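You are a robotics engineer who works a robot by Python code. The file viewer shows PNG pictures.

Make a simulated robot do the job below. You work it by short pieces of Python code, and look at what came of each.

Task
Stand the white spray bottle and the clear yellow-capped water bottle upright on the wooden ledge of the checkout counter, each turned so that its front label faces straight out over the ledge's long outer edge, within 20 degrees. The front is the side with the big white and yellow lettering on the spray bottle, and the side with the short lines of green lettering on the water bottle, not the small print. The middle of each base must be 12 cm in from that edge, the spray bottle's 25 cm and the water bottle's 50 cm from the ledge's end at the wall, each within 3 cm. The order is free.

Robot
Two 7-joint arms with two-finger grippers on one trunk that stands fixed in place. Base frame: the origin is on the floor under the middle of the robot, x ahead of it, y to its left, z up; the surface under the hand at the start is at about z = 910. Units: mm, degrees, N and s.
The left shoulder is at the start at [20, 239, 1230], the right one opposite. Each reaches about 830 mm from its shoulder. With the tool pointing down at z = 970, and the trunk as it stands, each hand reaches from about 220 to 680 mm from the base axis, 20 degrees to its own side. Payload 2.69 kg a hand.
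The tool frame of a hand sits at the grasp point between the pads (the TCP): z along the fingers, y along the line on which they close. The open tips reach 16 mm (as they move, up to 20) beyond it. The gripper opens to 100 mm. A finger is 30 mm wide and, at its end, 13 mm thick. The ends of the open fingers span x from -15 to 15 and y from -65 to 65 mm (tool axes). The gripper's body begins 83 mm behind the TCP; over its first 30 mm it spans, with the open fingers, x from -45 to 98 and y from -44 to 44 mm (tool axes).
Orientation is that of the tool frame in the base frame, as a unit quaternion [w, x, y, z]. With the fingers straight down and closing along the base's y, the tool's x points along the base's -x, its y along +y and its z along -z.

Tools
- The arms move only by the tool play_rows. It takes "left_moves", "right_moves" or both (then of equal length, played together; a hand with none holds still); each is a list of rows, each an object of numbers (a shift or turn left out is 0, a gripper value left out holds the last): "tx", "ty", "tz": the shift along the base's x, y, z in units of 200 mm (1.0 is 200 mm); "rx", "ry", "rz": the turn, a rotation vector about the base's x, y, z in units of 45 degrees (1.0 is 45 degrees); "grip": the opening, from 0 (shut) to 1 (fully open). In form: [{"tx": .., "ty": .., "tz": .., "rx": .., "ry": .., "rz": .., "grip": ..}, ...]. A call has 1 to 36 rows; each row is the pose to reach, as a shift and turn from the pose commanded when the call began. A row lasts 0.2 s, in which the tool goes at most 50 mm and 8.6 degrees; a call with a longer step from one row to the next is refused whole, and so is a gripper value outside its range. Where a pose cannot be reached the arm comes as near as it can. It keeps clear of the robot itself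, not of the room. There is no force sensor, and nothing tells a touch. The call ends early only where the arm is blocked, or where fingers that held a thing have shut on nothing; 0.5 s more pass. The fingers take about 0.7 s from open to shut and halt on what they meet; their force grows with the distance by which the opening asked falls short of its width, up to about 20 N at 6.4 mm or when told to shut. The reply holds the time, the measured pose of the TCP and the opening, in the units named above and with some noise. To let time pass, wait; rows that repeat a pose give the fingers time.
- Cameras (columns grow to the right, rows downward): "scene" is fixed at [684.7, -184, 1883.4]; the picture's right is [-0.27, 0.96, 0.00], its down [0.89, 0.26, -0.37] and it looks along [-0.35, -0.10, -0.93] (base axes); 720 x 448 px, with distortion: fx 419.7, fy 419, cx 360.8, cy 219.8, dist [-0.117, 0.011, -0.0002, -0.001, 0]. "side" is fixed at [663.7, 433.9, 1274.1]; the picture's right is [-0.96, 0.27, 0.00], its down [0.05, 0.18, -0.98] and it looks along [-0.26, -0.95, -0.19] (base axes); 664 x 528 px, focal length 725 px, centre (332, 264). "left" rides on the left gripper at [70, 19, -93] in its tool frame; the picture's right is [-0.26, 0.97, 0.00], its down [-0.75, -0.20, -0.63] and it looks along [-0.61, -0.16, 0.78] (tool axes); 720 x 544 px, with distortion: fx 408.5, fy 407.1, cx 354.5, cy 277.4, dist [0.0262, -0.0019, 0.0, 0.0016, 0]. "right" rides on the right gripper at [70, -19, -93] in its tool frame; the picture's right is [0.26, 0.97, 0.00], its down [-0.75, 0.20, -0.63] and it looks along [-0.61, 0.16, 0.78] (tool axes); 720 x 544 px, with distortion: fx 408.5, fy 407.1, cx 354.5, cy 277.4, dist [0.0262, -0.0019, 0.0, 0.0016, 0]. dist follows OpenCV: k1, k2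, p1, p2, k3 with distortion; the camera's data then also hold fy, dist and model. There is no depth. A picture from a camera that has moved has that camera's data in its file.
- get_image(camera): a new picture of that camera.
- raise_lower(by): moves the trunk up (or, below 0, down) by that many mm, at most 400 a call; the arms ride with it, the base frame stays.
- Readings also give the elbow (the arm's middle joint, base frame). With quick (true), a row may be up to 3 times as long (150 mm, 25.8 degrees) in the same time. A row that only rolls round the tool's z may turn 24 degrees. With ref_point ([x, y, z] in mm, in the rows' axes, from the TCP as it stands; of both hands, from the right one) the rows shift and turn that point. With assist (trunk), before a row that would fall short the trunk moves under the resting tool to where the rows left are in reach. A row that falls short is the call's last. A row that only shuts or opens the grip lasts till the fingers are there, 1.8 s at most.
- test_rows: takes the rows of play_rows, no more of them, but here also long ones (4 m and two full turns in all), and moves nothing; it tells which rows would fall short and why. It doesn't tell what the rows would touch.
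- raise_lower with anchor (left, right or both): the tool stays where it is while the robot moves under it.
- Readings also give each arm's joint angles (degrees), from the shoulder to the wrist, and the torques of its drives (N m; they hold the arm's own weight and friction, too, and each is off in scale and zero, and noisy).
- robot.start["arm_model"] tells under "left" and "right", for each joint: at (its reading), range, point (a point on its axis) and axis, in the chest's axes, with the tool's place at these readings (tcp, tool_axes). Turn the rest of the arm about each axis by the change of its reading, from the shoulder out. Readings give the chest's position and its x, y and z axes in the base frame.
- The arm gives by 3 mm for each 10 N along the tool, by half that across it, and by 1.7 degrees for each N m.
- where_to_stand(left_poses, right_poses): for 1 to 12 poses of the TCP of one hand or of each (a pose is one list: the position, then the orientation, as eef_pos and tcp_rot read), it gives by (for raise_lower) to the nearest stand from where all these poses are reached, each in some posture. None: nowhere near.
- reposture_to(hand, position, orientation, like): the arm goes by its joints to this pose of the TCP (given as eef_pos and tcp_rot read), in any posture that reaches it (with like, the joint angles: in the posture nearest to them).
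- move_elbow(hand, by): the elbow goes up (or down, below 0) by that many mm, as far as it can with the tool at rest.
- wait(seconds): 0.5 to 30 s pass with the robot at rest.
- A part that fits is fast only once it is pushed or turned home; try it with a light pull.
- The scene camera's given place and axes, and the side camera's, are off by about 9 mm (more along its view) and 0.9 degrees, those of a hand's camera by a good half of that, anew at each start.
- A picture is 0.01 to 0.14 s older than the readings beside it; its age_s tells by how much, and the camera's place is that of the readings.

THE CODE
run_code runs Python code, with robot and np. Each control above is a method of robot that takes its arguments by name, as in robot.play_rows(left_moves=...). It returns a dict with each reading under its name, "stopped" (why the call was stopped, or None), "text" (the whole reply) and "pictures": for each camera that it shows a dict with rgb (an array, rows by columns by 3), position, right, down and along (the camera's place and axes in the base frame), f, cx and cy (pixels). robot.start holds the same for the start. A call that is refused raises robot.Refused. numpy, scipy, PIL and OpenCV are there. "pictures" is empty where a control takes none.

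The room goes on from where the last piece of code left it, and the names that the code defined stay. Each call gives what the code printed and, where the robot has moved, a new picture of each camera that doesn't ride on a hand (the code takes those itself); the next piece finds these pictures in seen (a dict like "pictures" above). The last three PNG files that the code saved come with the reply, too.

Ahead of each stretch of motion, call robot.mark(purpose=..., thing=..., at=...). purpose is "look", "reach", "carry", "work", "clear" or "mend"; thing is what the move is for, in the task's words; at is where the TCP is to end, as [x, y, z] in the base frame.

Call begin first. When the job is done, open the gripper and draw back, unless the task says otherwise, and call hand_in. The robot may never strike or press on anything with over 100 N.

Request:
begin()

```text
The code runs in /workdir/runs/start0.
t: 0.0
left_eef_pos: [431.0, -23.8, 1211.0]
left_tcp_rot: [0.0, 0.0, 1.0, 0.001]
left_width: 99.9
left_joint angles: [150.5, -8.0, 41.2, 82.4, -15.1, -70.0, 45.1]
left_joint torques: [11.88, 7.31, 1.56, -5.04, -0.04, 0.05, -0.04]
left_elbow: [194.4, 173.7, 1492.4]
right_eef_pos: [380.5, -459.4, 1281.8]
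right_tcp_rot: [-0.001, 0.0, 1.0, 0.002]
right_width: 100.1
right_joint angles: [170.4, 10.6, -28.9, 90.2, -3.9, -75.6, -29.4]
right_joint torques: [8.33, -7.71, 0.28, -6.35, -0.03, 0.0, 0.08]
right_elbow: [98.5, -312.1, 1535.3]
trunk travel left (down, up): [-457.0, 233.0]
chest position: [21.0, 0.3, 1229.8]
chest axes: [[0.9999, -0.0001, -0.0172], [0.0001, 1.0, 0.0001], [0.0172, -0.0001, 0.9999]]
at 0 s; pictures: scene, side
```

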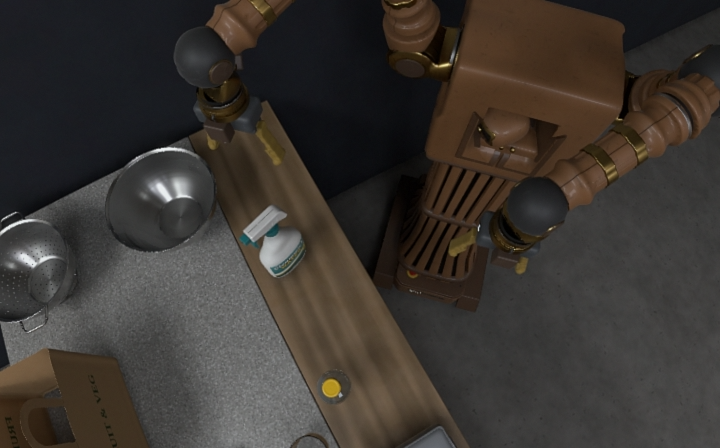

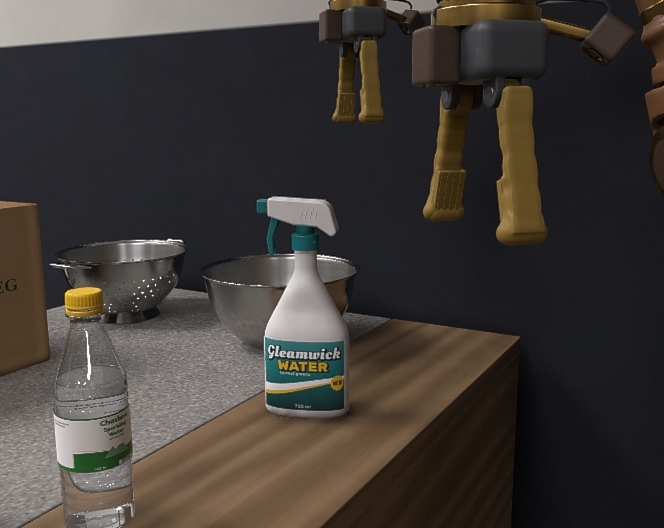

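```python
import cv2, json
from PIL import Image
print(robot.start.keys())
print({k:v for k,v in robot.start.items() if k not in ('pictures','text')})
P0=robot.start['pictures']
for k,v in P0.items():
    print(k,{a:b for a,b in v.items() if a!='rgb'})
def save(p,name,s=2,box=None):
    im=Image.fromarray(np.asarray(p['rgb'] if isinstance(p,dict) else p).astype(np.uint8))
    if box: im=im.crop(box)
    im=im.resize((int(im.width*s),int(im.height*s)),Image.LANCZOS); im.save(name)
L0=robot.get_image(camera='left'); R0=robot.get_image(camera='right')
print(L0.keys())
L0=L0['pictures']['left'];R0=R0['pictures']['right']
for v in (L0,R0): print({a:b for a,b in v.items() if a!='rgb'})
save(P0['scene'],'scene0.png');save(L0,'l0.png');save(R0,'r0.png')
```

```text
dict_keys(['stopped', 'text', 't', 'left_eef_pos', 'left_tcp_rot', 'left_width', 'left_joint angles', 'left_joint torques', 'left_elbow', 'right_eef_pos', 'right_tcp_rot', 'right_width', 'right_joint angles', 'right_joint torques', 'right_elbow', 'trunk travel left (down, up)', 'chest position', 'chest axes', 'pictures', 'arm_model'])
{'stopped': None, 't': 0.0, 'left_eef_pos': [431.0, -23.8, 1211.0], 'left_tcp_rot': [0.0, 0.0, 1.0, 0.001], 'left_width': 99.9, 'left_joint angles': [150.5, -8.0, 41.2, 82.4, -15.1, -70.0, 45.1], 'left_joint torques': [11.88, 7.31, 1.56, -5.04, -0.04, 0.05, -0.04], 'left_elbow': [194.4, 173.7, 1492.4], 'right_eef_pos': [380.5, -459.4, 1281.8], 'right_tcp_rot': [-0.001, 0.0, 1.0, 0.002], 'right_width': 100.1, 'right_joint angles': [170.4, 10.6, -28.9, 90.2, -3.9, -75.6, -29.4], 'right_joint torques': [8.33, -7.71, 0.28, -6.35, -0.03, 0.0, 0.08], 'right_elbow': [98.5, -312.1, 1535.3], 'trunk travel left (down, up)': [-457.0, 233.0], 'chest position': [21.0, 0.3, 1229.8], 'chest axes': [[0.9999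, -0.0001, -0.0172], [0.0001, 1.0, 0.0001], [0.0172, -0.0001, 0.9999]], 'arm_model': {'left': {'at': [150.54, -8.02, 41.2, 82.37, -15.1, -70.03, 45.11], 'range': [[-66.0, 170.0], [-23.0, 147.0], [-147.0, 147.0], [2.0, 144.0], [-164.0, 164.0], [-115.0, 115.0], [-172.0, 172.0]], 'point': [[-1.2, 169.9, 0.4], [-1.2, 238.9, 0.4], [44.5, 225.4, 84.6], [169.3, 174.6, 268.0], [244.9, 109.8, 264.8], [381.5, -24.8, 200.0], [383.4, -24.7, 145.1]], 'axis': [[0.0, -1.0, 0.0001], [-0.8791, 0.0, 0.4767], [-0.4721, 0.1395, -0.8705], [0.6291, 0.745, -0.2218], [-0.6748, 0.665, 0.32], [-0.7079, -0.7058, -0.0258], [-0.0343, -0.0022, 0.9994]], 'slides': [False, False, False, False, False, False, False], 'tcp': [388.5, -24.4, -4.8], 'tool_axes': [[-0.9994, -0.0001, -0.0343], [-0.0002, 1.0, 0.0022], [0.0343, 0.0022, -0.9994]]}, 'right': {'at': [170.41, 10.56, -28.93, 90.18, -3.93, -75.58, -29.41], 'range': [[-66.0, 170.0], [-23.0, 147.0], [-147.0, 147.0], [2.0, 144.0], [-164.0, 164.0], [-115.0, 115.0], [-172.0, 172.0]], 'point': [[-1.2, -169.7, 0.4], [-1.2, -238.7, 0.4], [13.0, -256.4, 94.5], [71.4, -311.8, 307.4], [156.9, -362.5, 315.0], [329.3, -458.6, 270.2], [331.2, -458.5, 215.2]], 'axis': [[0.0, -1.0, 0.0001], [0.9888, 0.0, -0.1495], [0.147, -0.1831, 0.972], [0.5022, 0.8604, 0.0861], [0.8517, -0.4749, -0.2216], [-0.4908, -0.8711, -0.0193], [0.0341, 0.003, -0.9994]], 'slides': [False, False, False, False, False, False, False], 'tcp': [336.3, -458.0, 65.3], 'tool_axes': [[-0.9994, 0.0001, -0.0341], [0.0, 1.0, 0.003], [0.0341, 0.003, -0.9994]]}}}
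scene {'position': array([ 684.7, -184. , 1883.4]), 'right': array([-0.2742,  0.9617,  0.    ]), 'down': array([ 0.8948,  0.2551, -0.3663]), 'along': array([-0.3523, -0.1005, -0.9305]), 'f': 419.7, 'cx': 360.8, 'cy': 219.8, 'fy': 419.0, 'dist': array([-0.117 ,  0.011 , -0.0002, -0.001 ,  0.    ]), 'model': 'radial', 'age_s': 0.057}
right {'position': array([ 311.2, -477.5, 1374.2]), 'right': array([-0.2575,  0.9663,  0.0034]), 'down': array([0.7508, 0.1978, 0.6301]), 'along': array([ 0.6082,  0.1648, -0.7765]), 'f': 408.5, 'cx': 354.5, 'cy': 277.4, 'fy': 407.1, 'dist': array([ 0.0262, -0.0019,  0.    ,  0.0016,  0.    ]), 'model': 'radial', 'age_s': 0.025}
left {'position': array([ 360.4,   -5.9, 1303. ]), 'right': array([0.2588, 0.966 , 0.0044]), 'down': array([ 0.7497, -0.2038,  0.6297]), 'along': array([ 0.609 , -0.1597, -0.7768]), 'f': 408.5, 'cx': 354.5, 'cy': 277.4, 'fy': 407.1, 'dist': array([ 0.0262, -0.0019,  0.    ,  0.0016,  0.    ]), 'model': 'radial', 'age_s': 0.039}
side {'position': array([ 663.7,  433.9, 1274.1]), 'right': array([-0.9631,  0.2692,  0.    ]), 'down': array([ 0.0508,  0.1817, -0.982 ]), 'along': array([-0.2644, -0.9458, -0.1887]), 'f': 725.3, 'cx': 332.0, 'cy': 264.0, 'age_s': 0.047}
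dict_keys(['stopped', 'text', 'taken', 'pictures'])
{'position': array([ 360.4,   -5.9, 1303. ]), 'right': array([0.2588, 0.966 , 0.0044]), 'down': array([ 0.7497, -0.2038,  0.6297]), 'along': array([ 0.609 , -0.1597, -0.7768]), 'f': 408.5, 'cx': 354.5, 'cy': 277.4, 'fy': 407.1, 'dist': array([ 0.0262, -0.0019,  0.    ,  0.0016,  0.    ]), 'model': 'radial', 'age_s': 0.039}
{'position': array([ 311.2, -477.5, 1374.2]), 'right': array([-0.2575,  0.9663,  0.0034]), 'down': array([0.7508, 0.1978, 0.6301]), 'along': array([ 0.6082,  0.1648, -0.7765]), 'f': 408.5, 'cx': 354.5, 'cy': 277.4, 'fy': 407.1, 'dist': array([ 0.0262, -0.0019,  0.    ,  0.0016,  0.    ]), 'model': 'radial', 'age_s': 0.025}
at 0 s; pictures: scene0.png, l0.png, r0.png
```

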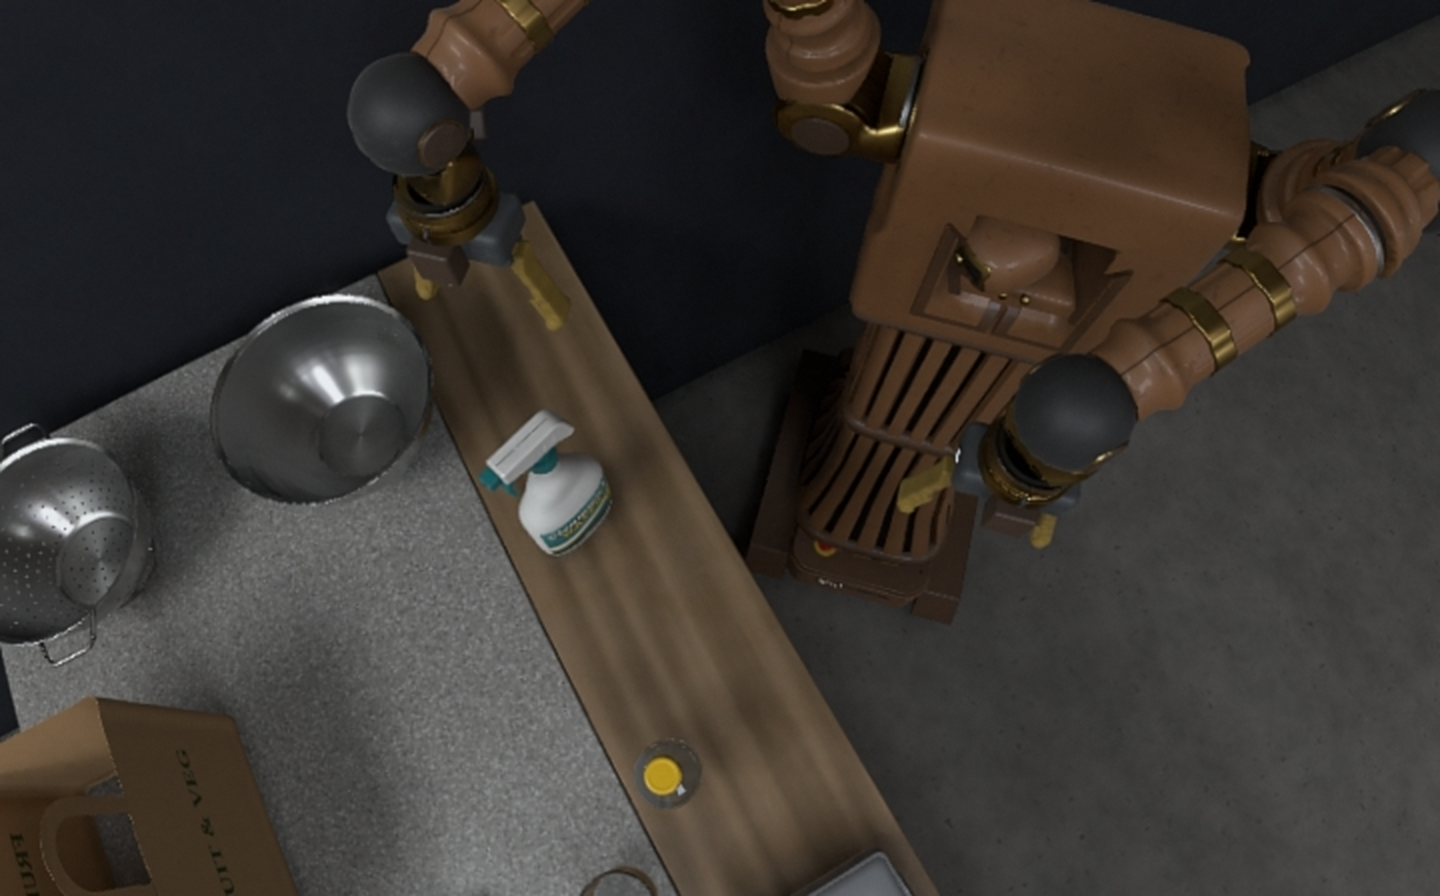

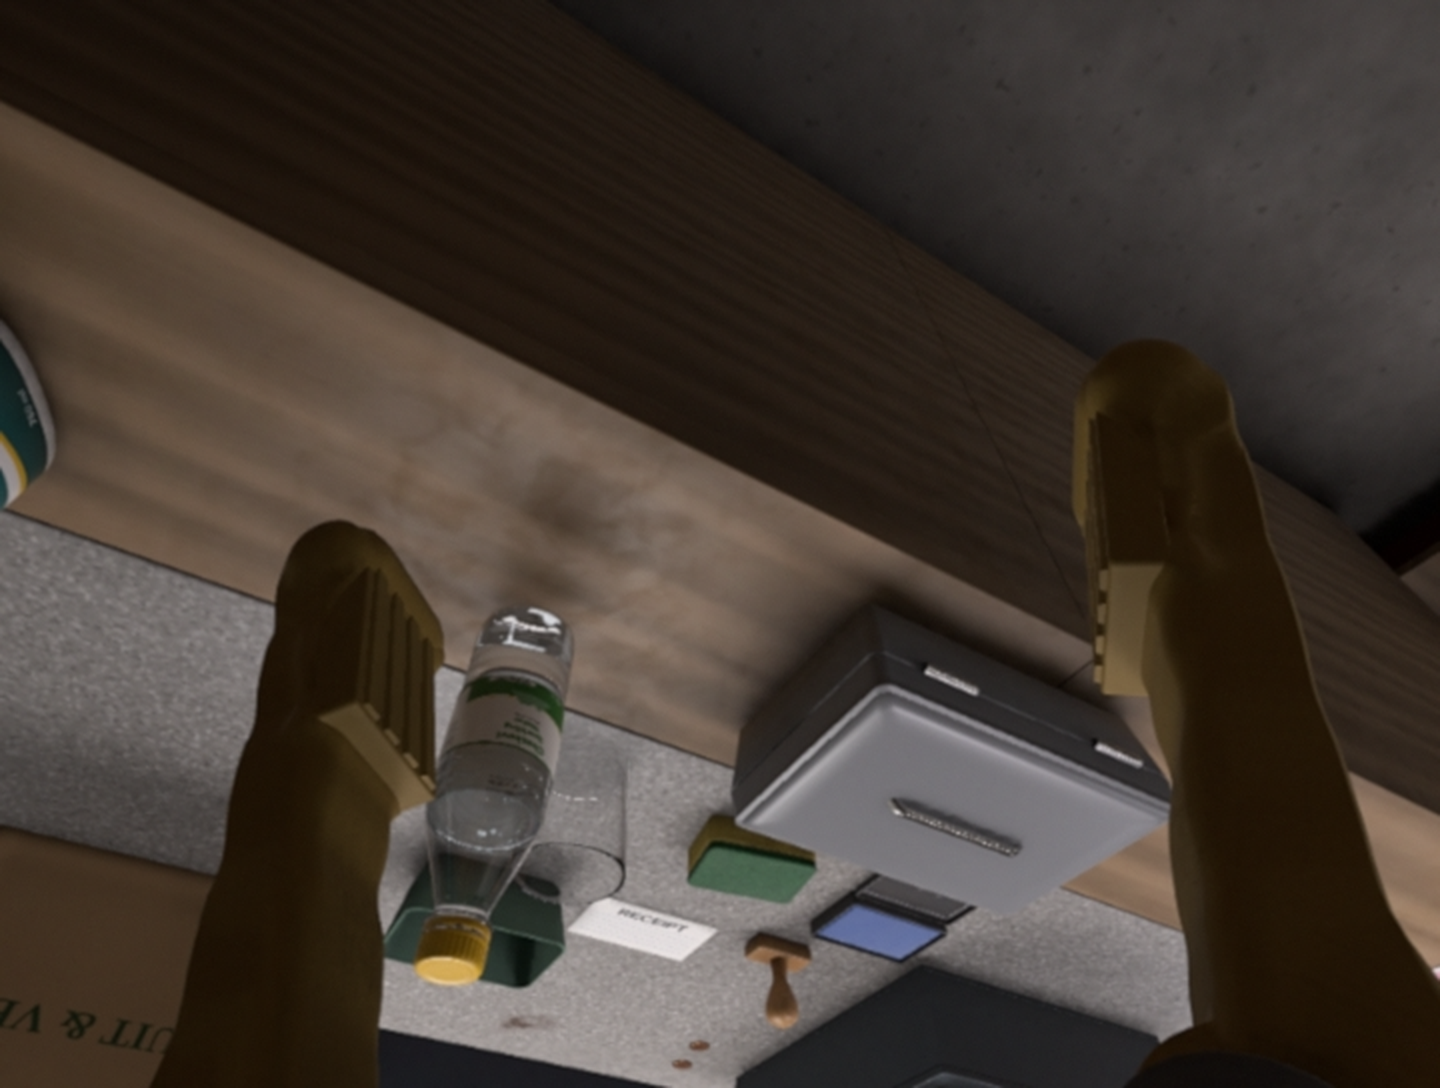

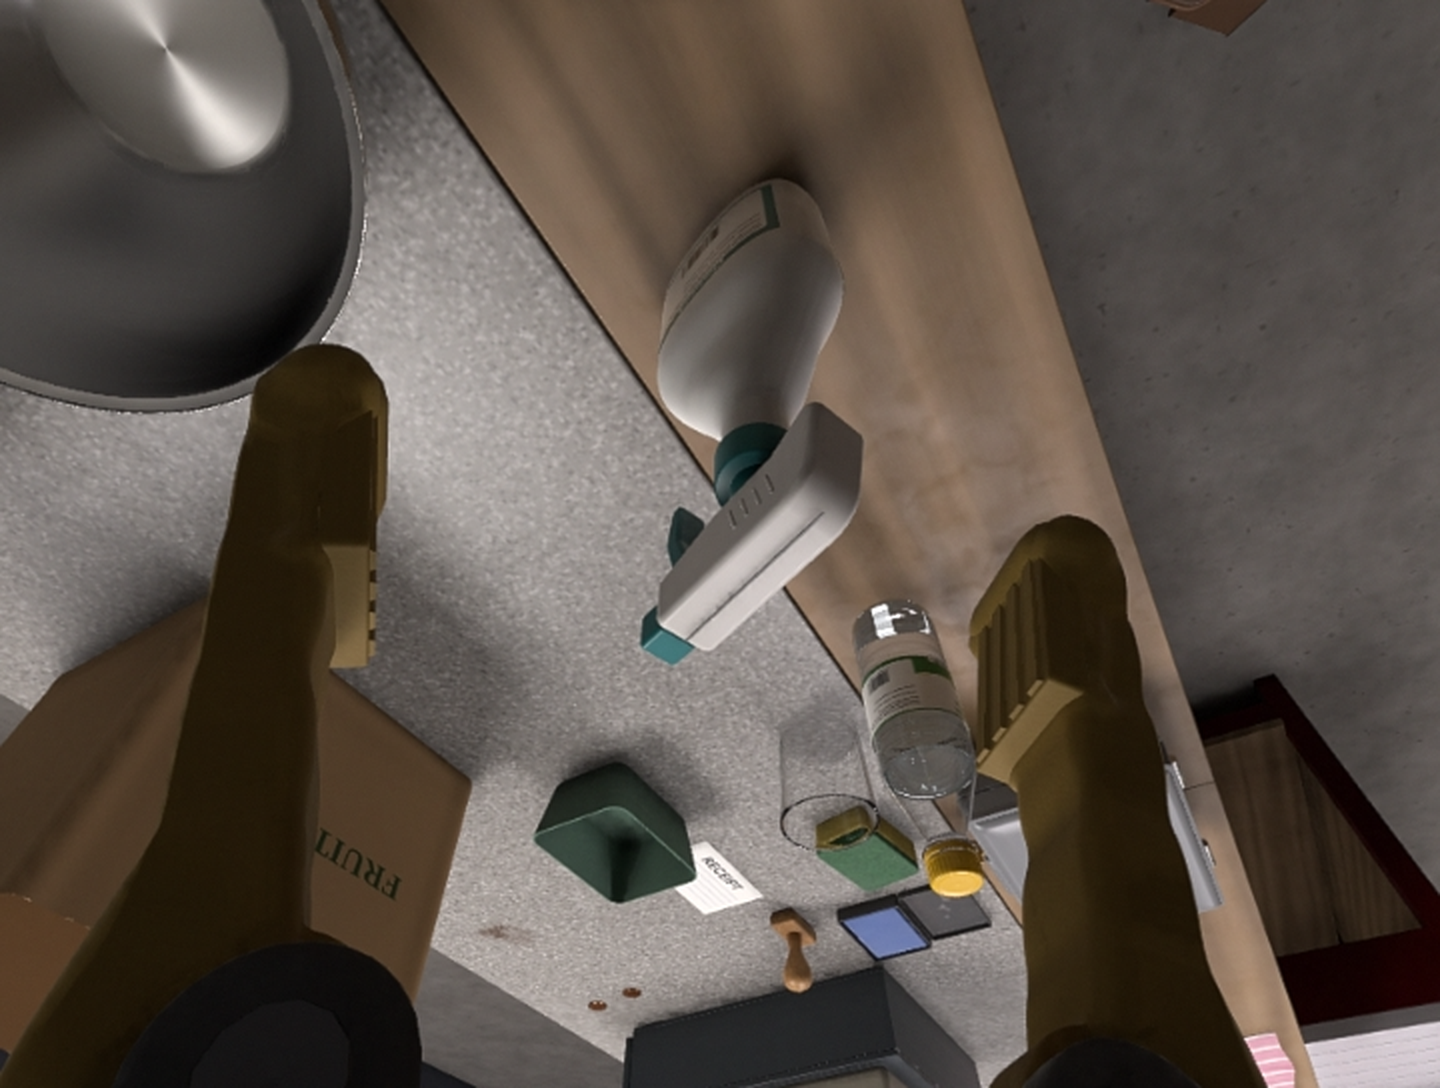

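```python
def K_of(c):
    return np.array([[c['f'],0,c['cx']],[0,c.get('fy',c['f']),c['cy']],[0,0,1.]]), np.array(c.get('dist',np.zeros(5)),float)
def R_of(c): return np.array([c['right'],c['down'],c['along']],float)
def ray(c,uv):
    K,d=K_of(c)
    n=cv2.undistortPointsIter(np.array([[uv]],float),K,d,None,None,(3,100,1e-10))[0,0]
    v=R_of(c).T@np.array([n[0],n[1],1.]); return np.array(c['position'],float),v/np.linalg.norm(v)
def onz(c,uv,z):
    o,v=ray(c,uv); return o+v*(z-o[2])/v[2]
def proj(c,p):
    K,d=K_of(c); p=np.atleast_2d(np.array(p,float))
    q=(p-c['position'])@R_of(c).T
    return cv2.projectPoints(q,np.zeros(3),np.zeros(3),K,d)[0].reshape(-1,2).squeeze()
def tri(obs):
    A=np.zeros((3,3));b=np.zeros(3);rs=[]
    for c,uv in obs:
        o,v=ray(c,uv);M=np.eye(3)-np.outer(v,v);A+=M;b+=M@o;rs.append((o,M))
    p=np.linalg.solve(A,b); return p,[round(float(np.linalg.norm(M@(p-o))),1) for o,M in rs]
np.set_printoptions(precision=2,suppress=True)
S0=P0['scene'];D0=P0['side']
print('cap',tri([(S0,(331,388)),(D0,(84,292)),(L0,(224,484)),(R0,(478,441))]))
for uv in [(266.5,101),(470,447),(188,137),(340,447)]: print(uv,onz(S0,uv,910))
for uv in [(520,337),(392,319),(300,527),(135,461)]: print(uv,onz(D0,uv,910))
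save(D0,'side0.png',2)
save(S0,'a.png',6,(160,80,340,290))
save(D0,'b.png',5,(30,270,180,528))
```

```text
cap (array([ 706.96, -226.45, 1126.88]), [3.8, 2.0, 2.4, 2.9])
(266.5, 101) [  38.97 -647.84  910.  ]
(470, 447) [754.17  78.45 910.  ]
(188, 137) [ 209.75 -817.92  910.  ]
(340, 447) [ 826.24 -189.21  910.  ]
(520, 337) [  19.26 -652.23  910.  ]
(392, 319) [ 192.99 -824.78  910.  ]
(300, 527) [ 527.7  -162.12  910.  ]
(135, 461) [ 672.48 -341.25  910.  ]
at 0 s; pictures: side0.png, a.png, b.png
```

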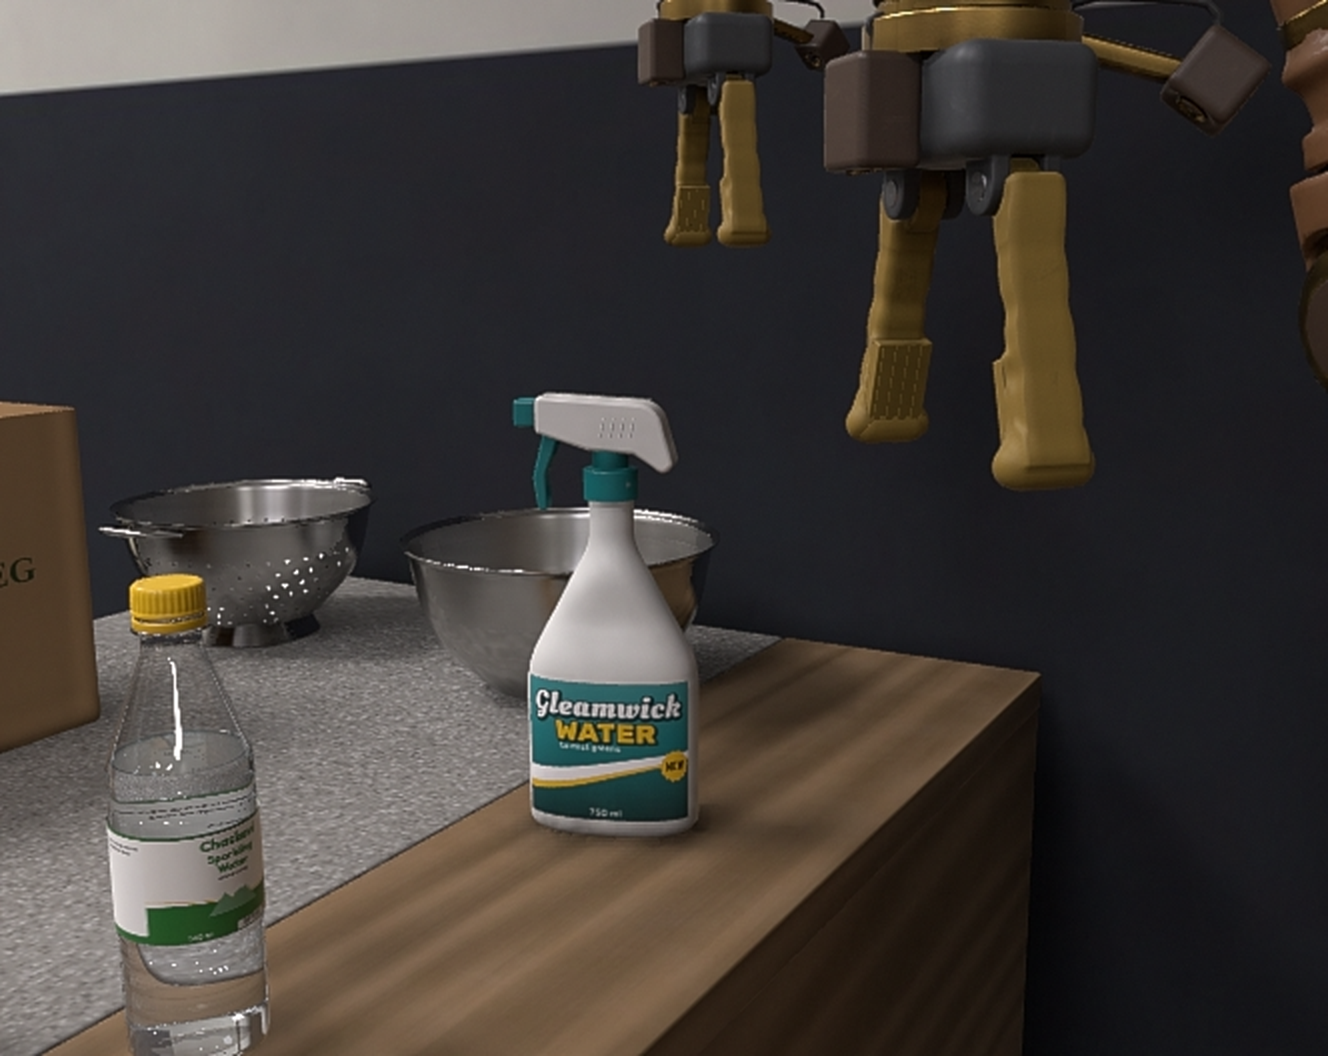

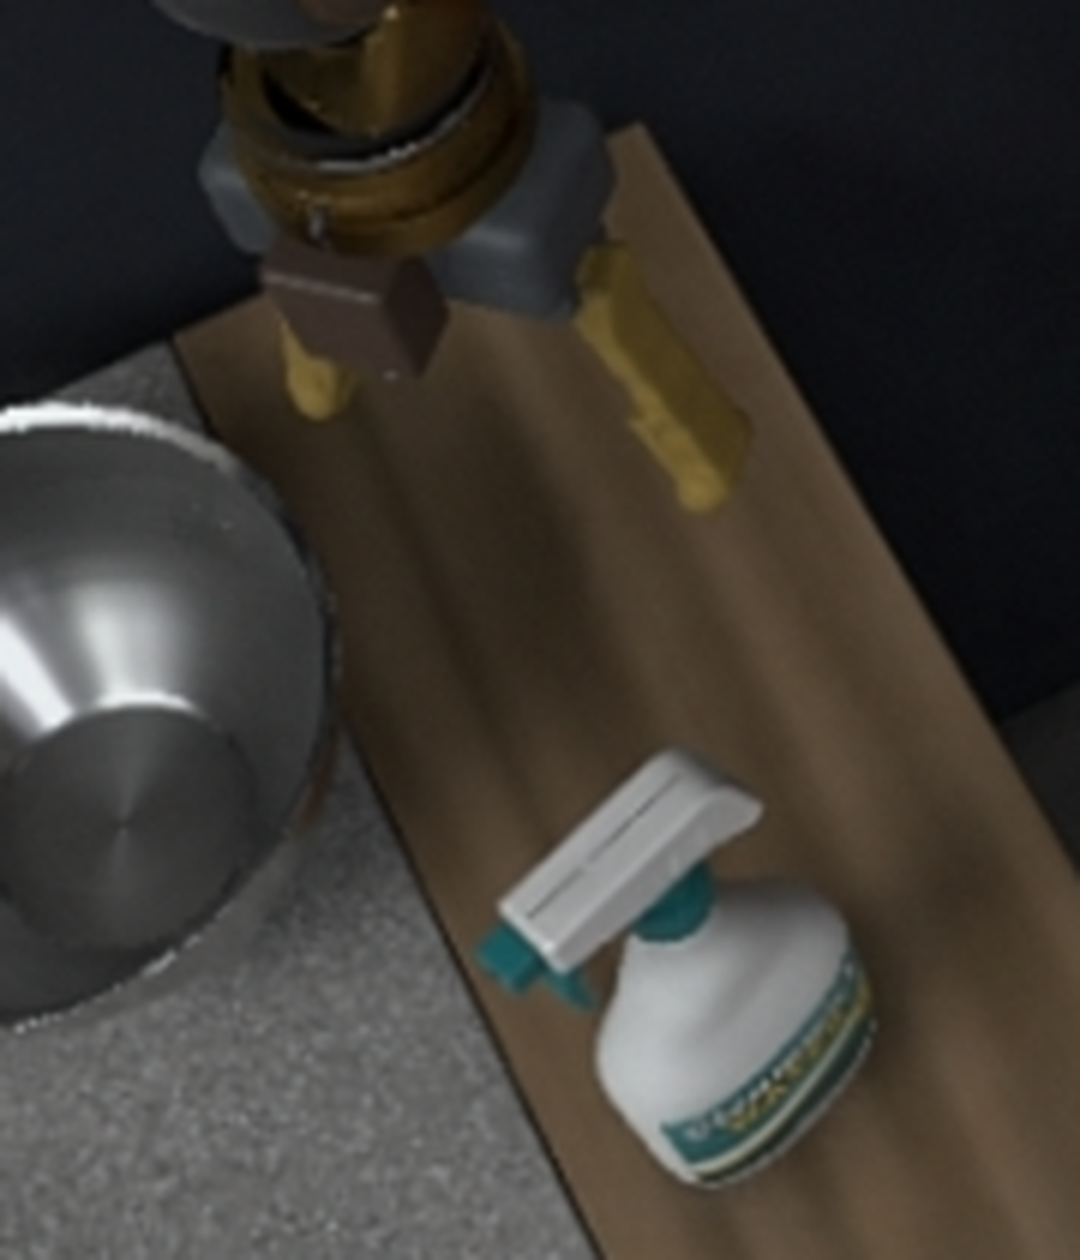

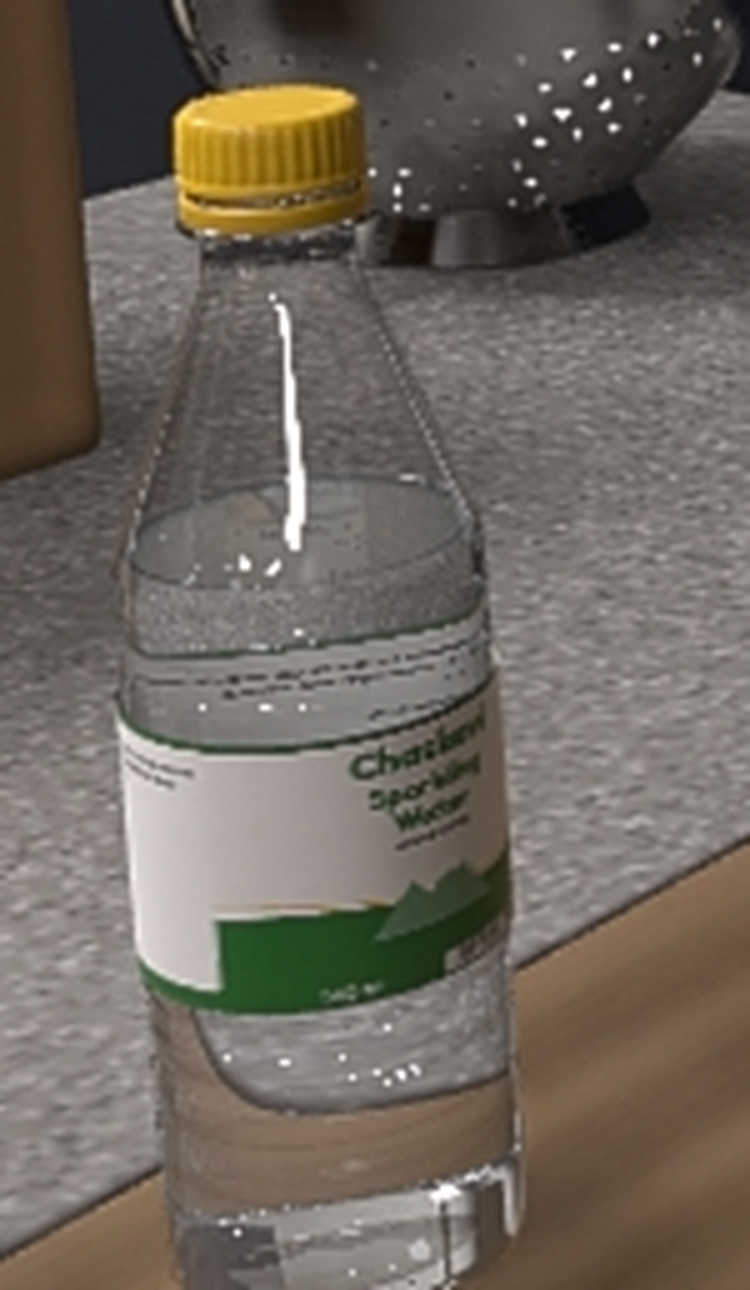

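```python
save(R0,'a.png',5,(300,70,520,350))
save(D0,'b.png',6,(240,185,370,425))
im=Image.new('RGB',(1500,1400))
im.paste(Image.fromarray(L0['rgb']).crop((195,295,295,495)).resize((700,1400),Image.LANCZOS),(0,0))
im.paste(Image.fromarray(R0['rgb']).crop((410,280,510,455)).resize((800,1400),Image.LANCZOS),(700,0))
im.save('c.png')
```

```text
at 0 s; pictures: a.png, b.png, c.png
```

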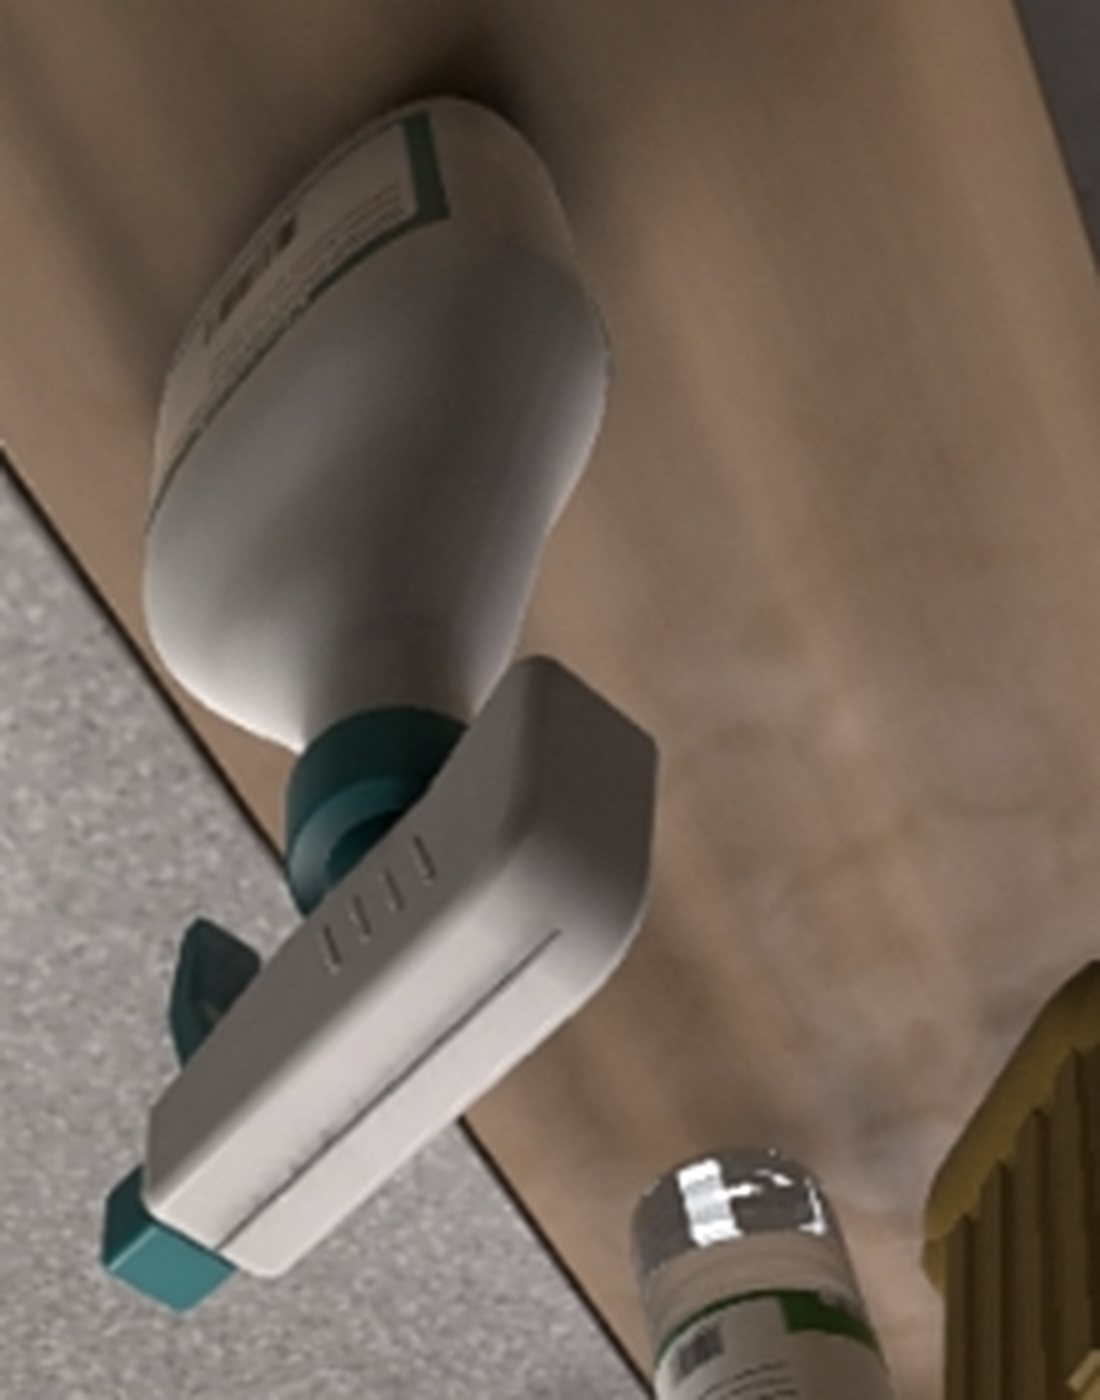

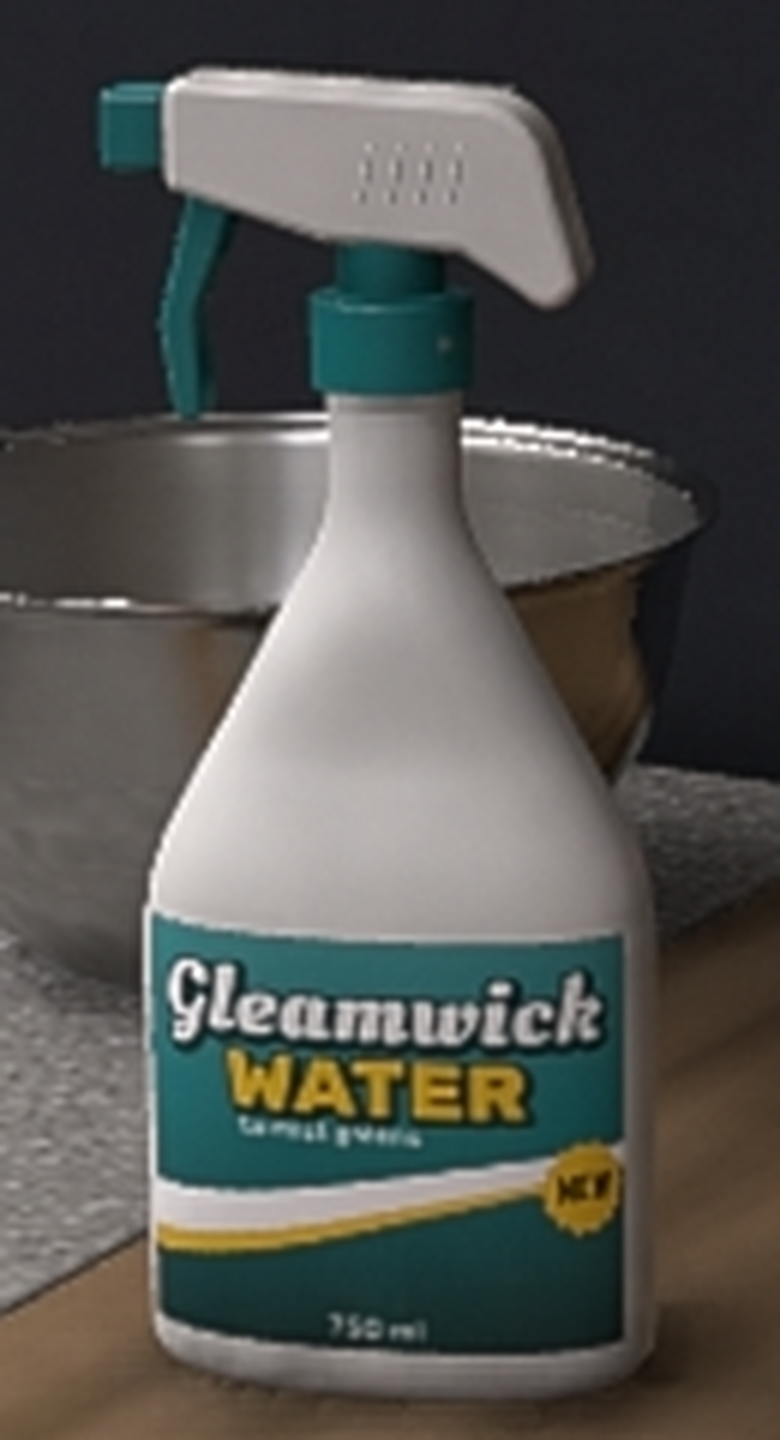

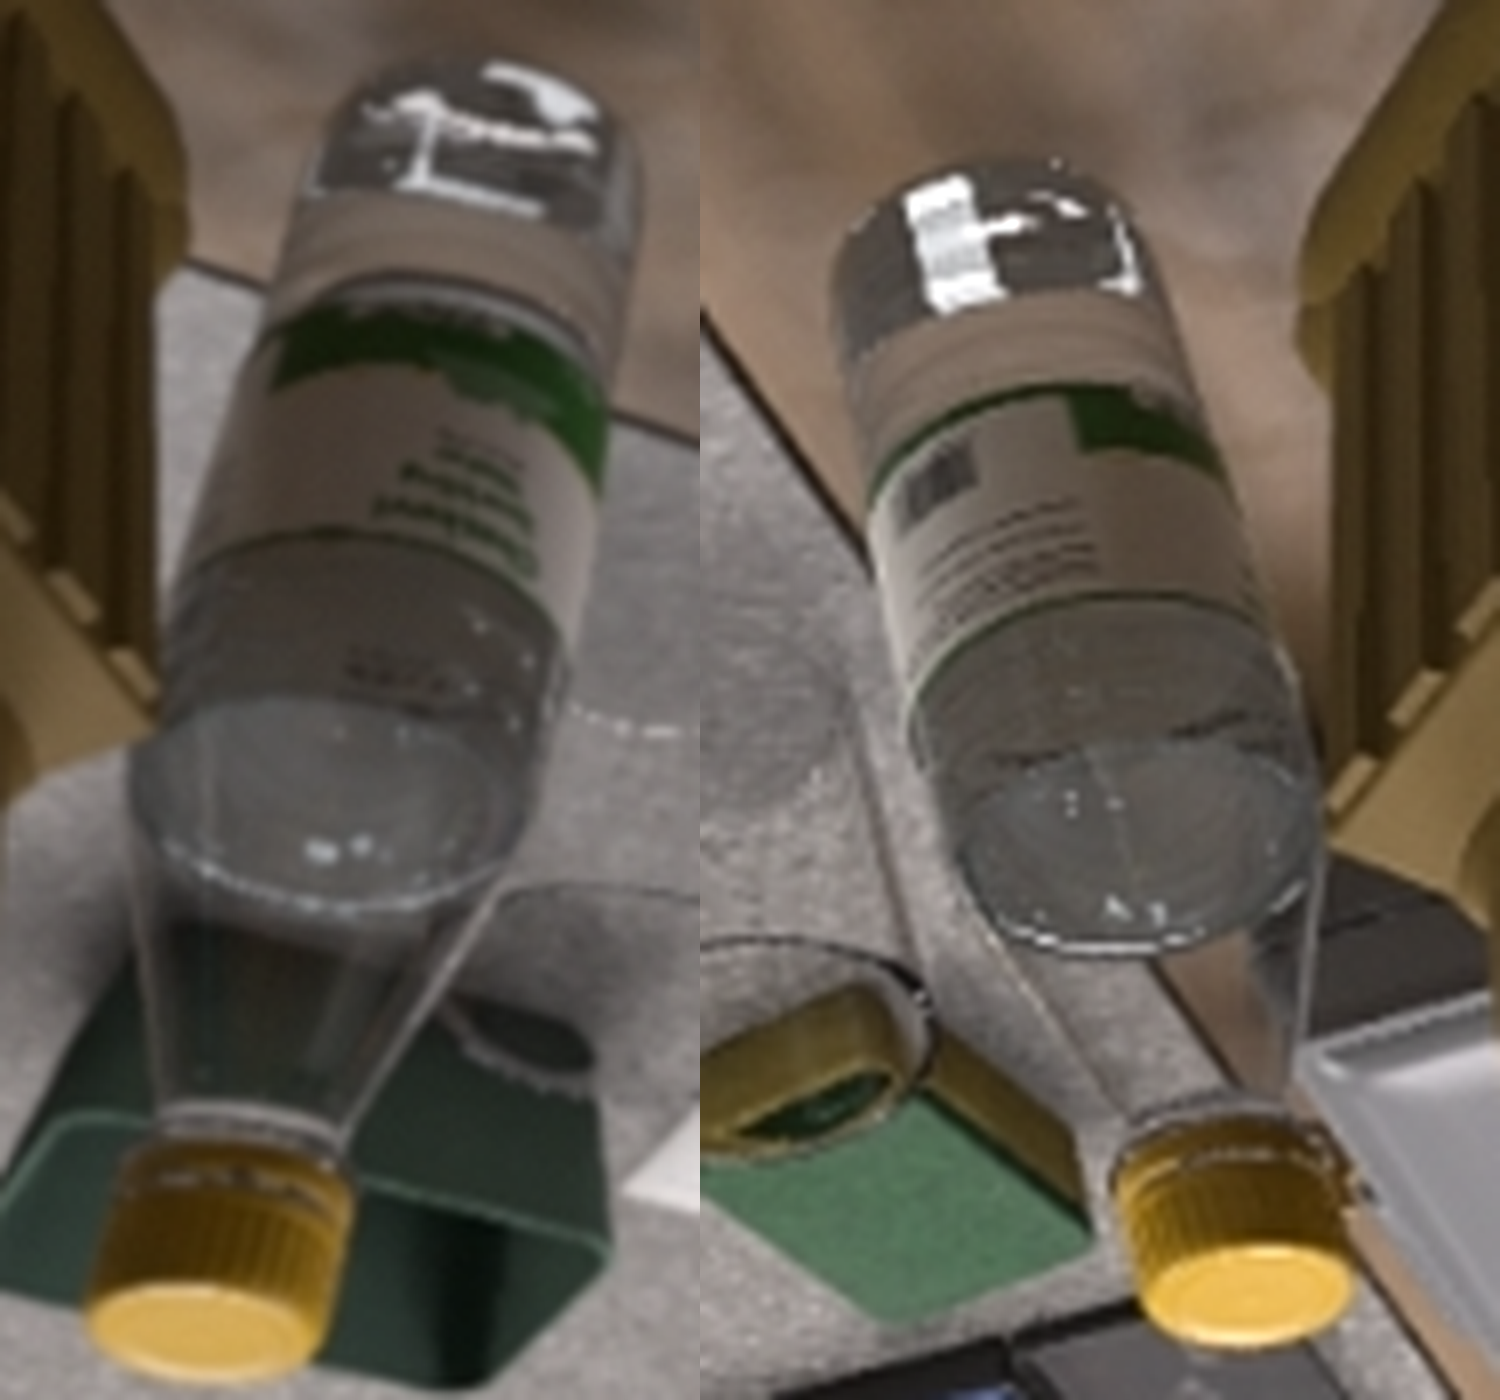

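```python
from scipy.optimize import least_squares
from scipy.spatial.transform import Rotation as Rot
from scipy.ndimage import map_coordinates, gaussian_filter
def up(x,y,s=2,o=(0,0)): return (o[0]+x/s-0.5,o[1]+y/s-0.5)
def edge_pts(c,pts,n=8,w=4,chan='rb'):
    img=c['rgb'].astype(float)
    g=img[...,0]-img[...,2] if chan=='rb' else img.mean(2)
    g=gaussian_filter(g,0.7); out=[]
    for a,b in zip(pts[:-1],pts[1:]):
        a=np.array(a);b=np.array(b);d=(b-a)/np.linalg.norm(b-a);nn=np.array([-d[1],d[0]])
        for t in np.linspace(0.05,0.95,n):
            p=a+(b-a)*t; ss=np.arange(-w,w+.01,.1)
            pr=np.mean([map_coordinates(g,[(p[1]+k*d[1]+ss*nn[1]),(p[0]+k*d[0]+ss*nn[0])],order=3,mode='nearest') for k in range(-3,4)],0)
            i=np.argmax(np.abs(np.gradient(pr))); out.append(p+ss[i]*nn)
    return out
cams={'S':S0,'D':D0,'L':L0,'R':R0}
outer={'S':edge_pts(S0,[up(536,206),up(745,556),up(938,892)],chan='rb'),
       'D':edge_pts(D0,[up(1036,678),up(620,1052)],12,chan='g'),
       'L':edge_pts(L0,[up(4,102),up(560,381),up(1085,638)],chan='g'),
       'R':edge_pts(R0,[up(964,4),up(1122,520),up(1180,690)],chan='rb')}
inner={'S':edge_pts(S0,[up(440,408),up(560,655),up(676,892)],chan='rb'),
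       'D':edge_pts(D0,[up(525,786),up(272,927)],chan='rb'),
       'L':edge_pts(L0,[up(10,511),up(270,600)],5,chan='rb')+edge_pts(L0,[up(580,711),up(730,766)],5,chan='rb'),
       'R':edge_pts(R0,[up(385,4),up(710,476)],chan='rb')+edge_pts(R0,[up(790,592),up(860,700)],3,chan='rb')}
for k in cams:
    for nm,e in (('o',outer),('i',inner)):
        q=np.array([onz(cams[k],p,910) for p in e[k]])[:,:2]; m=q.mean(0);u,s,vt=np.linalg.svd(q-m)
        d=vt[0]*np.sign(vt[0][0]);print(k,nm,m,np.degrees(np.arctan2(d[1],d[0])).round(2),'off',((m[1]-m[0])/2**.5).round(1),'rms',(s[1]/len(q)**.5).round(2))
pts={
'cap':{'S':up(661,776),'D':up(267,104,5,(30,270)),'L':up(203,1332,7,(195,295)),'R':up(1248-700,1294,8,(410,280))},
'seam_f':{'S':up(526,921,6,(160,80)),'R':up(219,1248,5,(300,70))},
'seam_b':{'S':up(683,772,6,(160,80)),'R':up(560,930,5,(300,70))},
'noz_a':{'S':up(474,951,6,(160,80)),'R':up(104,1268,5,(300,70))},
'noz_b':{'S':up(509,982,6,(160,80)),'R':up(183,1312,5,(300,70)),'D':up(100,97,6,(240,185))},
'coin1':{'L':up(699,1046),'R':up(631,993)},
'coin2':{'L':up(682,1064),'R':up(597,1005)},
'rec1':{'L':up(718,930),'R':up(763,897)},
'rec2':{'L':up(683,961),'R':up(706,914)},
'stain':{'L':up(518,1021),'R':up(499,932)},
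'stamp':{'L':up(782,1012),'R':up(797,978)},
'corner':{'S':up(640,122,6,(160,80)),'D':up(1041,673)},
'corner_i':{'S':up(171,337,6,(160,80)),'D':up(783,637)},
}
for k,v in pts.items(): print(k,tri([(cams[c],uv) for c,uv in v.items()]))
```

```text
S o [ 433.57 -246.39] 45.31 off -480.8 rms 0.25
S i [ 613.54 -405.89] 45.19 off -720.8 rms 2.16
D o [ 325.62 -348.54] 44.13 off -476.7 rms 3.36
D i [ 593.02 -417.91] 45.53 off -714.8 rms 0.08
L o [ 547.94 -118.32] 44.64 off -471.1 rms 0.15
L i [ 704.72 -297.45] 44.51 off -708.6 rms 0.36
R o [ 532.19 -140.09] 45.01 off -475.4 rms 0.09
R i [ 556.88 -449.05] 44.82 off -711.3 rms 0.23
cap (array([ 707.04, -227.35, 1127.74]), [4.5, 2.6, 2.9, 3.7])
seam_f (array([ 498.08, -440.73, 1186.  ]), [6.2, 6.2])
seam_b (array([ 438.99, -414.1 , 1184.63]), [5.3, 5.3])
noz_a (array([ 510.32, -453.86, 1181.29]), [6.3, 6.3])
noz_b (array([ 515.63, -440.86, 1182.23]), [5.8, 5.8, 1.0])
coin1 (array([1387.48, -293.15,  913.28]), [1.5, 1.5])
coin2 (array([1435.86, -328.3 ,  912.26]), [1.2, 1.2])
rec1 (array([1121.7 , -200.29,  913.55]), [0.6, 0.6])
rec2 (array([1173.92, -250.92,  913.44]), [0.3, 0.3])
stain (array([1265.82, -470.96,  914.06]), [2.7, 2.7])
stamp (array([1167.61, -151.48,  974.39]), [0.1, 0.1])
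corner (array([  28.83, -648.37,  911.35]), [6.7, 6.7])
corner_i (array([ 202.51, -817.32,  913.31]), [4.6, 4.6])
at 0 s; pictures: none, as the robot has not moved
```

```python
def adj(c,x):
    c=dict(c);r=Rot.from_rotvec(np.radians(x[3:6]))
    c['position']=c['position']+x[:3]
    for k in('right','down','along'): c[k]=r.apply(c[k])
    return c
names=list(pts)
def unpack(x):
    cs={k:adj(cams[k],x[6*i:6*i+6]) for i,k in enumerate('SDLR')}
    C=np.array([x[24],x[25],x[26]]);th=np.radians(x[27]);W=x[28]
    P={n:x[29+3*i:32+3*i] for i,n in enumerate(names)}
    return cs,C,th,W,P
def lineres(c,uv,p0,d):
    o,v=ray(c,uv);n=np.cross(p0-o,d);n/=np.linalg.norm(n);return n@v*c['f']
def res(x):
    cs,C,th,W,P=unpack(x);r=[]
    u=np.array([np.cos(th),np.sin(th),0]);vin=np.array([np.sin(th),-np.cos(th),0])
    for i,k in enumerate('SDLR'):
        s=1 if k in 'SD' else .55
        r+=list(x[6*i:6*i+3]/(6*s))+list(x[6*i+3:6*i+6]/(.55*s))
        r+=[lineres(cs[k],p,C,u)/1. for p in outer[k]]
        r+=[lineres(cs[k],p,C+W*vin,u)/1.5 for p in inner[k]]
    for n in names:
        for k,uv in pts[n].items(): r+=list((proj(cs[k],P[n])-uv)/.7)
    r+=list(P['corner']-C)+list(P['corner_i']-C-W*vin)
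    for n in('coin1','coin2','rec1','rec2','stain'): r.append((P[n][2]-C[2])/3)
    r.append((C[2]-910)/4)
    return np.array(r)
x0=np.r_[np.zeros(24),28,-648,910,45,237,np.concatenate([tri([(cams[c],uv) for c,uv in pts[n].items()])[0] for n in names])]
sol=least_squares(res,x0,loss='soft_l1')
cs,C,th,W,P=unpack(sol.x);XB=sol.x
print(sol.x[:24].reshape(4,6),C,np.degrees(th),W,sol.cost)
print(np.sqrt(np.diag(np.linalg.inv(sol.jac.T@sol.jac)))[24:35])
for n in names: print(n,P[n])
u=np.array([np.cos(th),np.sin(th),0]);vin=np.array([np.sin(th),-np.cos(th),0])
TS=C+250*u+120*vin;TW=C+500*u+120*vin;print(TS,TW)
d=P['seam_f']-P['seam_b'];print('head dir',np.degrees(np.arctan2(d[1],d[0])))
hd=d*[1,1,0];hd/=np.linalg.norm(hd);hn=np.array([-hd[1],hd[0],0])
def onplane(c,uv,p0,n):
    o,v=ray(c,uv);return o+v*((p0-o)@n)/(v@n)
for nm,xy in dict(collarL=(311,340),collarR=(473,340),collarC=(392,340),neckL=(329,450),neckR=(461,450),trig=(190,418),top=(350,78),headbot=(390,243),tail=(575,295),bodyL=(147,1000),bodyR=(657,1000),baseL=(154,1335),baseR=(657,1335),noz=(100,125)).items():
    p=onplane(cs['D'],up(*xy,6,(240,185)),P['seam_b'],hn);print(nm,p,((p-P['seam_b'])@hd).round(1))
```

```text
[[-0.41  2.49 -4.3   0.47 -0.08 -0.54]
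 [-1.8   0.83 -2.26  0.13 -0.41  0.18]
 [ 1.39 -0.26 -0.51 -0.09 -0.08  0.21]
 [-0.65 -0.7   4.97  0.14  0.23 -0.16]] [  37.32 -628.74  909.19] 44.8129937334202 238.72859400751133 28.534360497518563
[5.58 5.68 3.15 0.22 1.45 3.04 2.73 2.45 2.99 2.75 2.9 ]
cap [ 708.51 -223.02 1127.53]
seam_f [ 499.53 -434.83 1183.44]
seam_b [ 440.69 -407.11 1179.8 ]
noz_a [ 511.49 -448.3  1179.02]
noz_b [ 517.71 -435.53 1178.53]
coin1 [1400.38 -293.12  909.33]
coin2 [1448.87 -328.6   908.54]
rec1 [1129.22 -199.33  911.1 ]
rec2 [1182.62 -250.41  910.61]
stain [1278.31 -473.17  909.63]
stamp [1175.09 -150.2   972.89]
corner [  37.41 -629.04  909.7 ]
corner_i [ 206.18 -798.45  909.82]
[ 299.25 -537.68  909.19] [ 476.6  -361.48  909.19]
head dir -25.220168701722624
collarL [ 477.29 -424.35 1128.43] 40.5
collarR [ 446.82 -410.   1129.16] 6.8
collarC [ 462.   -417.15 1128.8 ] 23.6
neckL [ 474.23 -422.91 1105.66] 37.1
neckR [ 449.28 -411.16 1106.38] 9.5
trig [ 500.65 -435.35 1111.61] 66.3
top [ 469.15 -420.52 1182.08] 31.5
headbot [ 462.13 -417.21 1148.7 ] 23.7
tail [ 427.79 -401.04 1138.8 ] -14.3
bodyL [ 511.77 -440.59  985.94] 78.6
bodyR [ 412.92 -394.04  991.27] -30.7
baseL [ 512.08 -440.74  910.65] 78.9
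baseR [ 413.05 -394.1   917.58] -30.6
noz [ 516.47 -442.81 1171.9 ] 83.8
at 0 s; pictures: none, as the robot has not moved
```

```python
from PIL import ImageDraw
def Rq(q): return Rot.from_quat([q[1],q[2],q[3],q[0]])
def toolpt(rd,h,p): return np.array(rd[h+'_eef_pos'])+Rq(rd[h+'_tcp_rot']).apply(p)
def overlay(c,marks,name,s,box):
    im=Image.fromarray(c['rgb']).crop(box);im=im.resize((int(im.width*s),int(im.height*s)),Image.LANCZOS);dr=ImageDraw.Draw(im)
    for uvs,col in marks:
        for uv in np.atleast_2d(uvs):
            x=(uv[0]+.5-box[0])*s;y=(uv[1]+.5-box[1])*s;dr.line([x-6,y,x+6,y],fill=col);dr.line([x,y-6,x,y+6],fill=col)
    if name: im.save(name)
    return im
tp=[[sx*15,sy*yy,16] for sx in(-1,1) for sy in(-1,1) for yy in(52,65)]
G=np.vstack([toolpt(robot.start,h,tp) for h in('left','right')])
overlay(D0,[(proj(D0,G),'red'),(proj(cs['D'],G),'lime')],'a.png',5,(310,0,570,260))
i1=overlay(S0,[(proj(S0,G),'red'),(proj(cs['S'],G),'lime')],None,8,(185,95,305,175))
i2=overlay(S0,[(proj(S0,G),'red'),(proj(cs['S'],G),'lime')],None,8,(430,205,550,285))
im=Image.new('RGB',(960,1280));im.paste(i1,(0,0));im.paste(i2,(0,640));im.save('b.png')
b=dict(S0);b['rgb']=(255*(S0['rgb']/255.)**.55).astype(np.uint8)
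overlay(b,[(np.array(outer['S']),'red'),(np.array(inner['S']),'lime')],'c.png',3,(0,60,480,448))
print([round(lineres(cs['D'],p,C,u),1) for p in outer['D']],[round(lineres(cs['S'],p,C+W*vin,u),1) for p in inner['S']])
```

```text
[np.float64(-0.0), np.float64(-0.3), np.float64(-0.4), np.float64(-0.6), np.float64(-0.8), np.float64(-1.1), np.float64(-0.9), np.float64(-0.5), np.float64(-0.2), np.float64(5.0), np.float64(6.4), np.float64(8.0)] [np.float64(0.3), np.float64(0.4), np.float64(-3.4), np.float64(0.2), np.float64(0.2), np.float64(0.1), np.float64(0.3), np.float64(0.3), np.float64(0.2), np.float64(0.2), np.float64(0.4), np.float64(0.3), np.float64(0.2), np.float64(0.2), np.float64(0.2), np.float64(0.4)]
at 0 s; pictures: a.png, b.png, c.png
```

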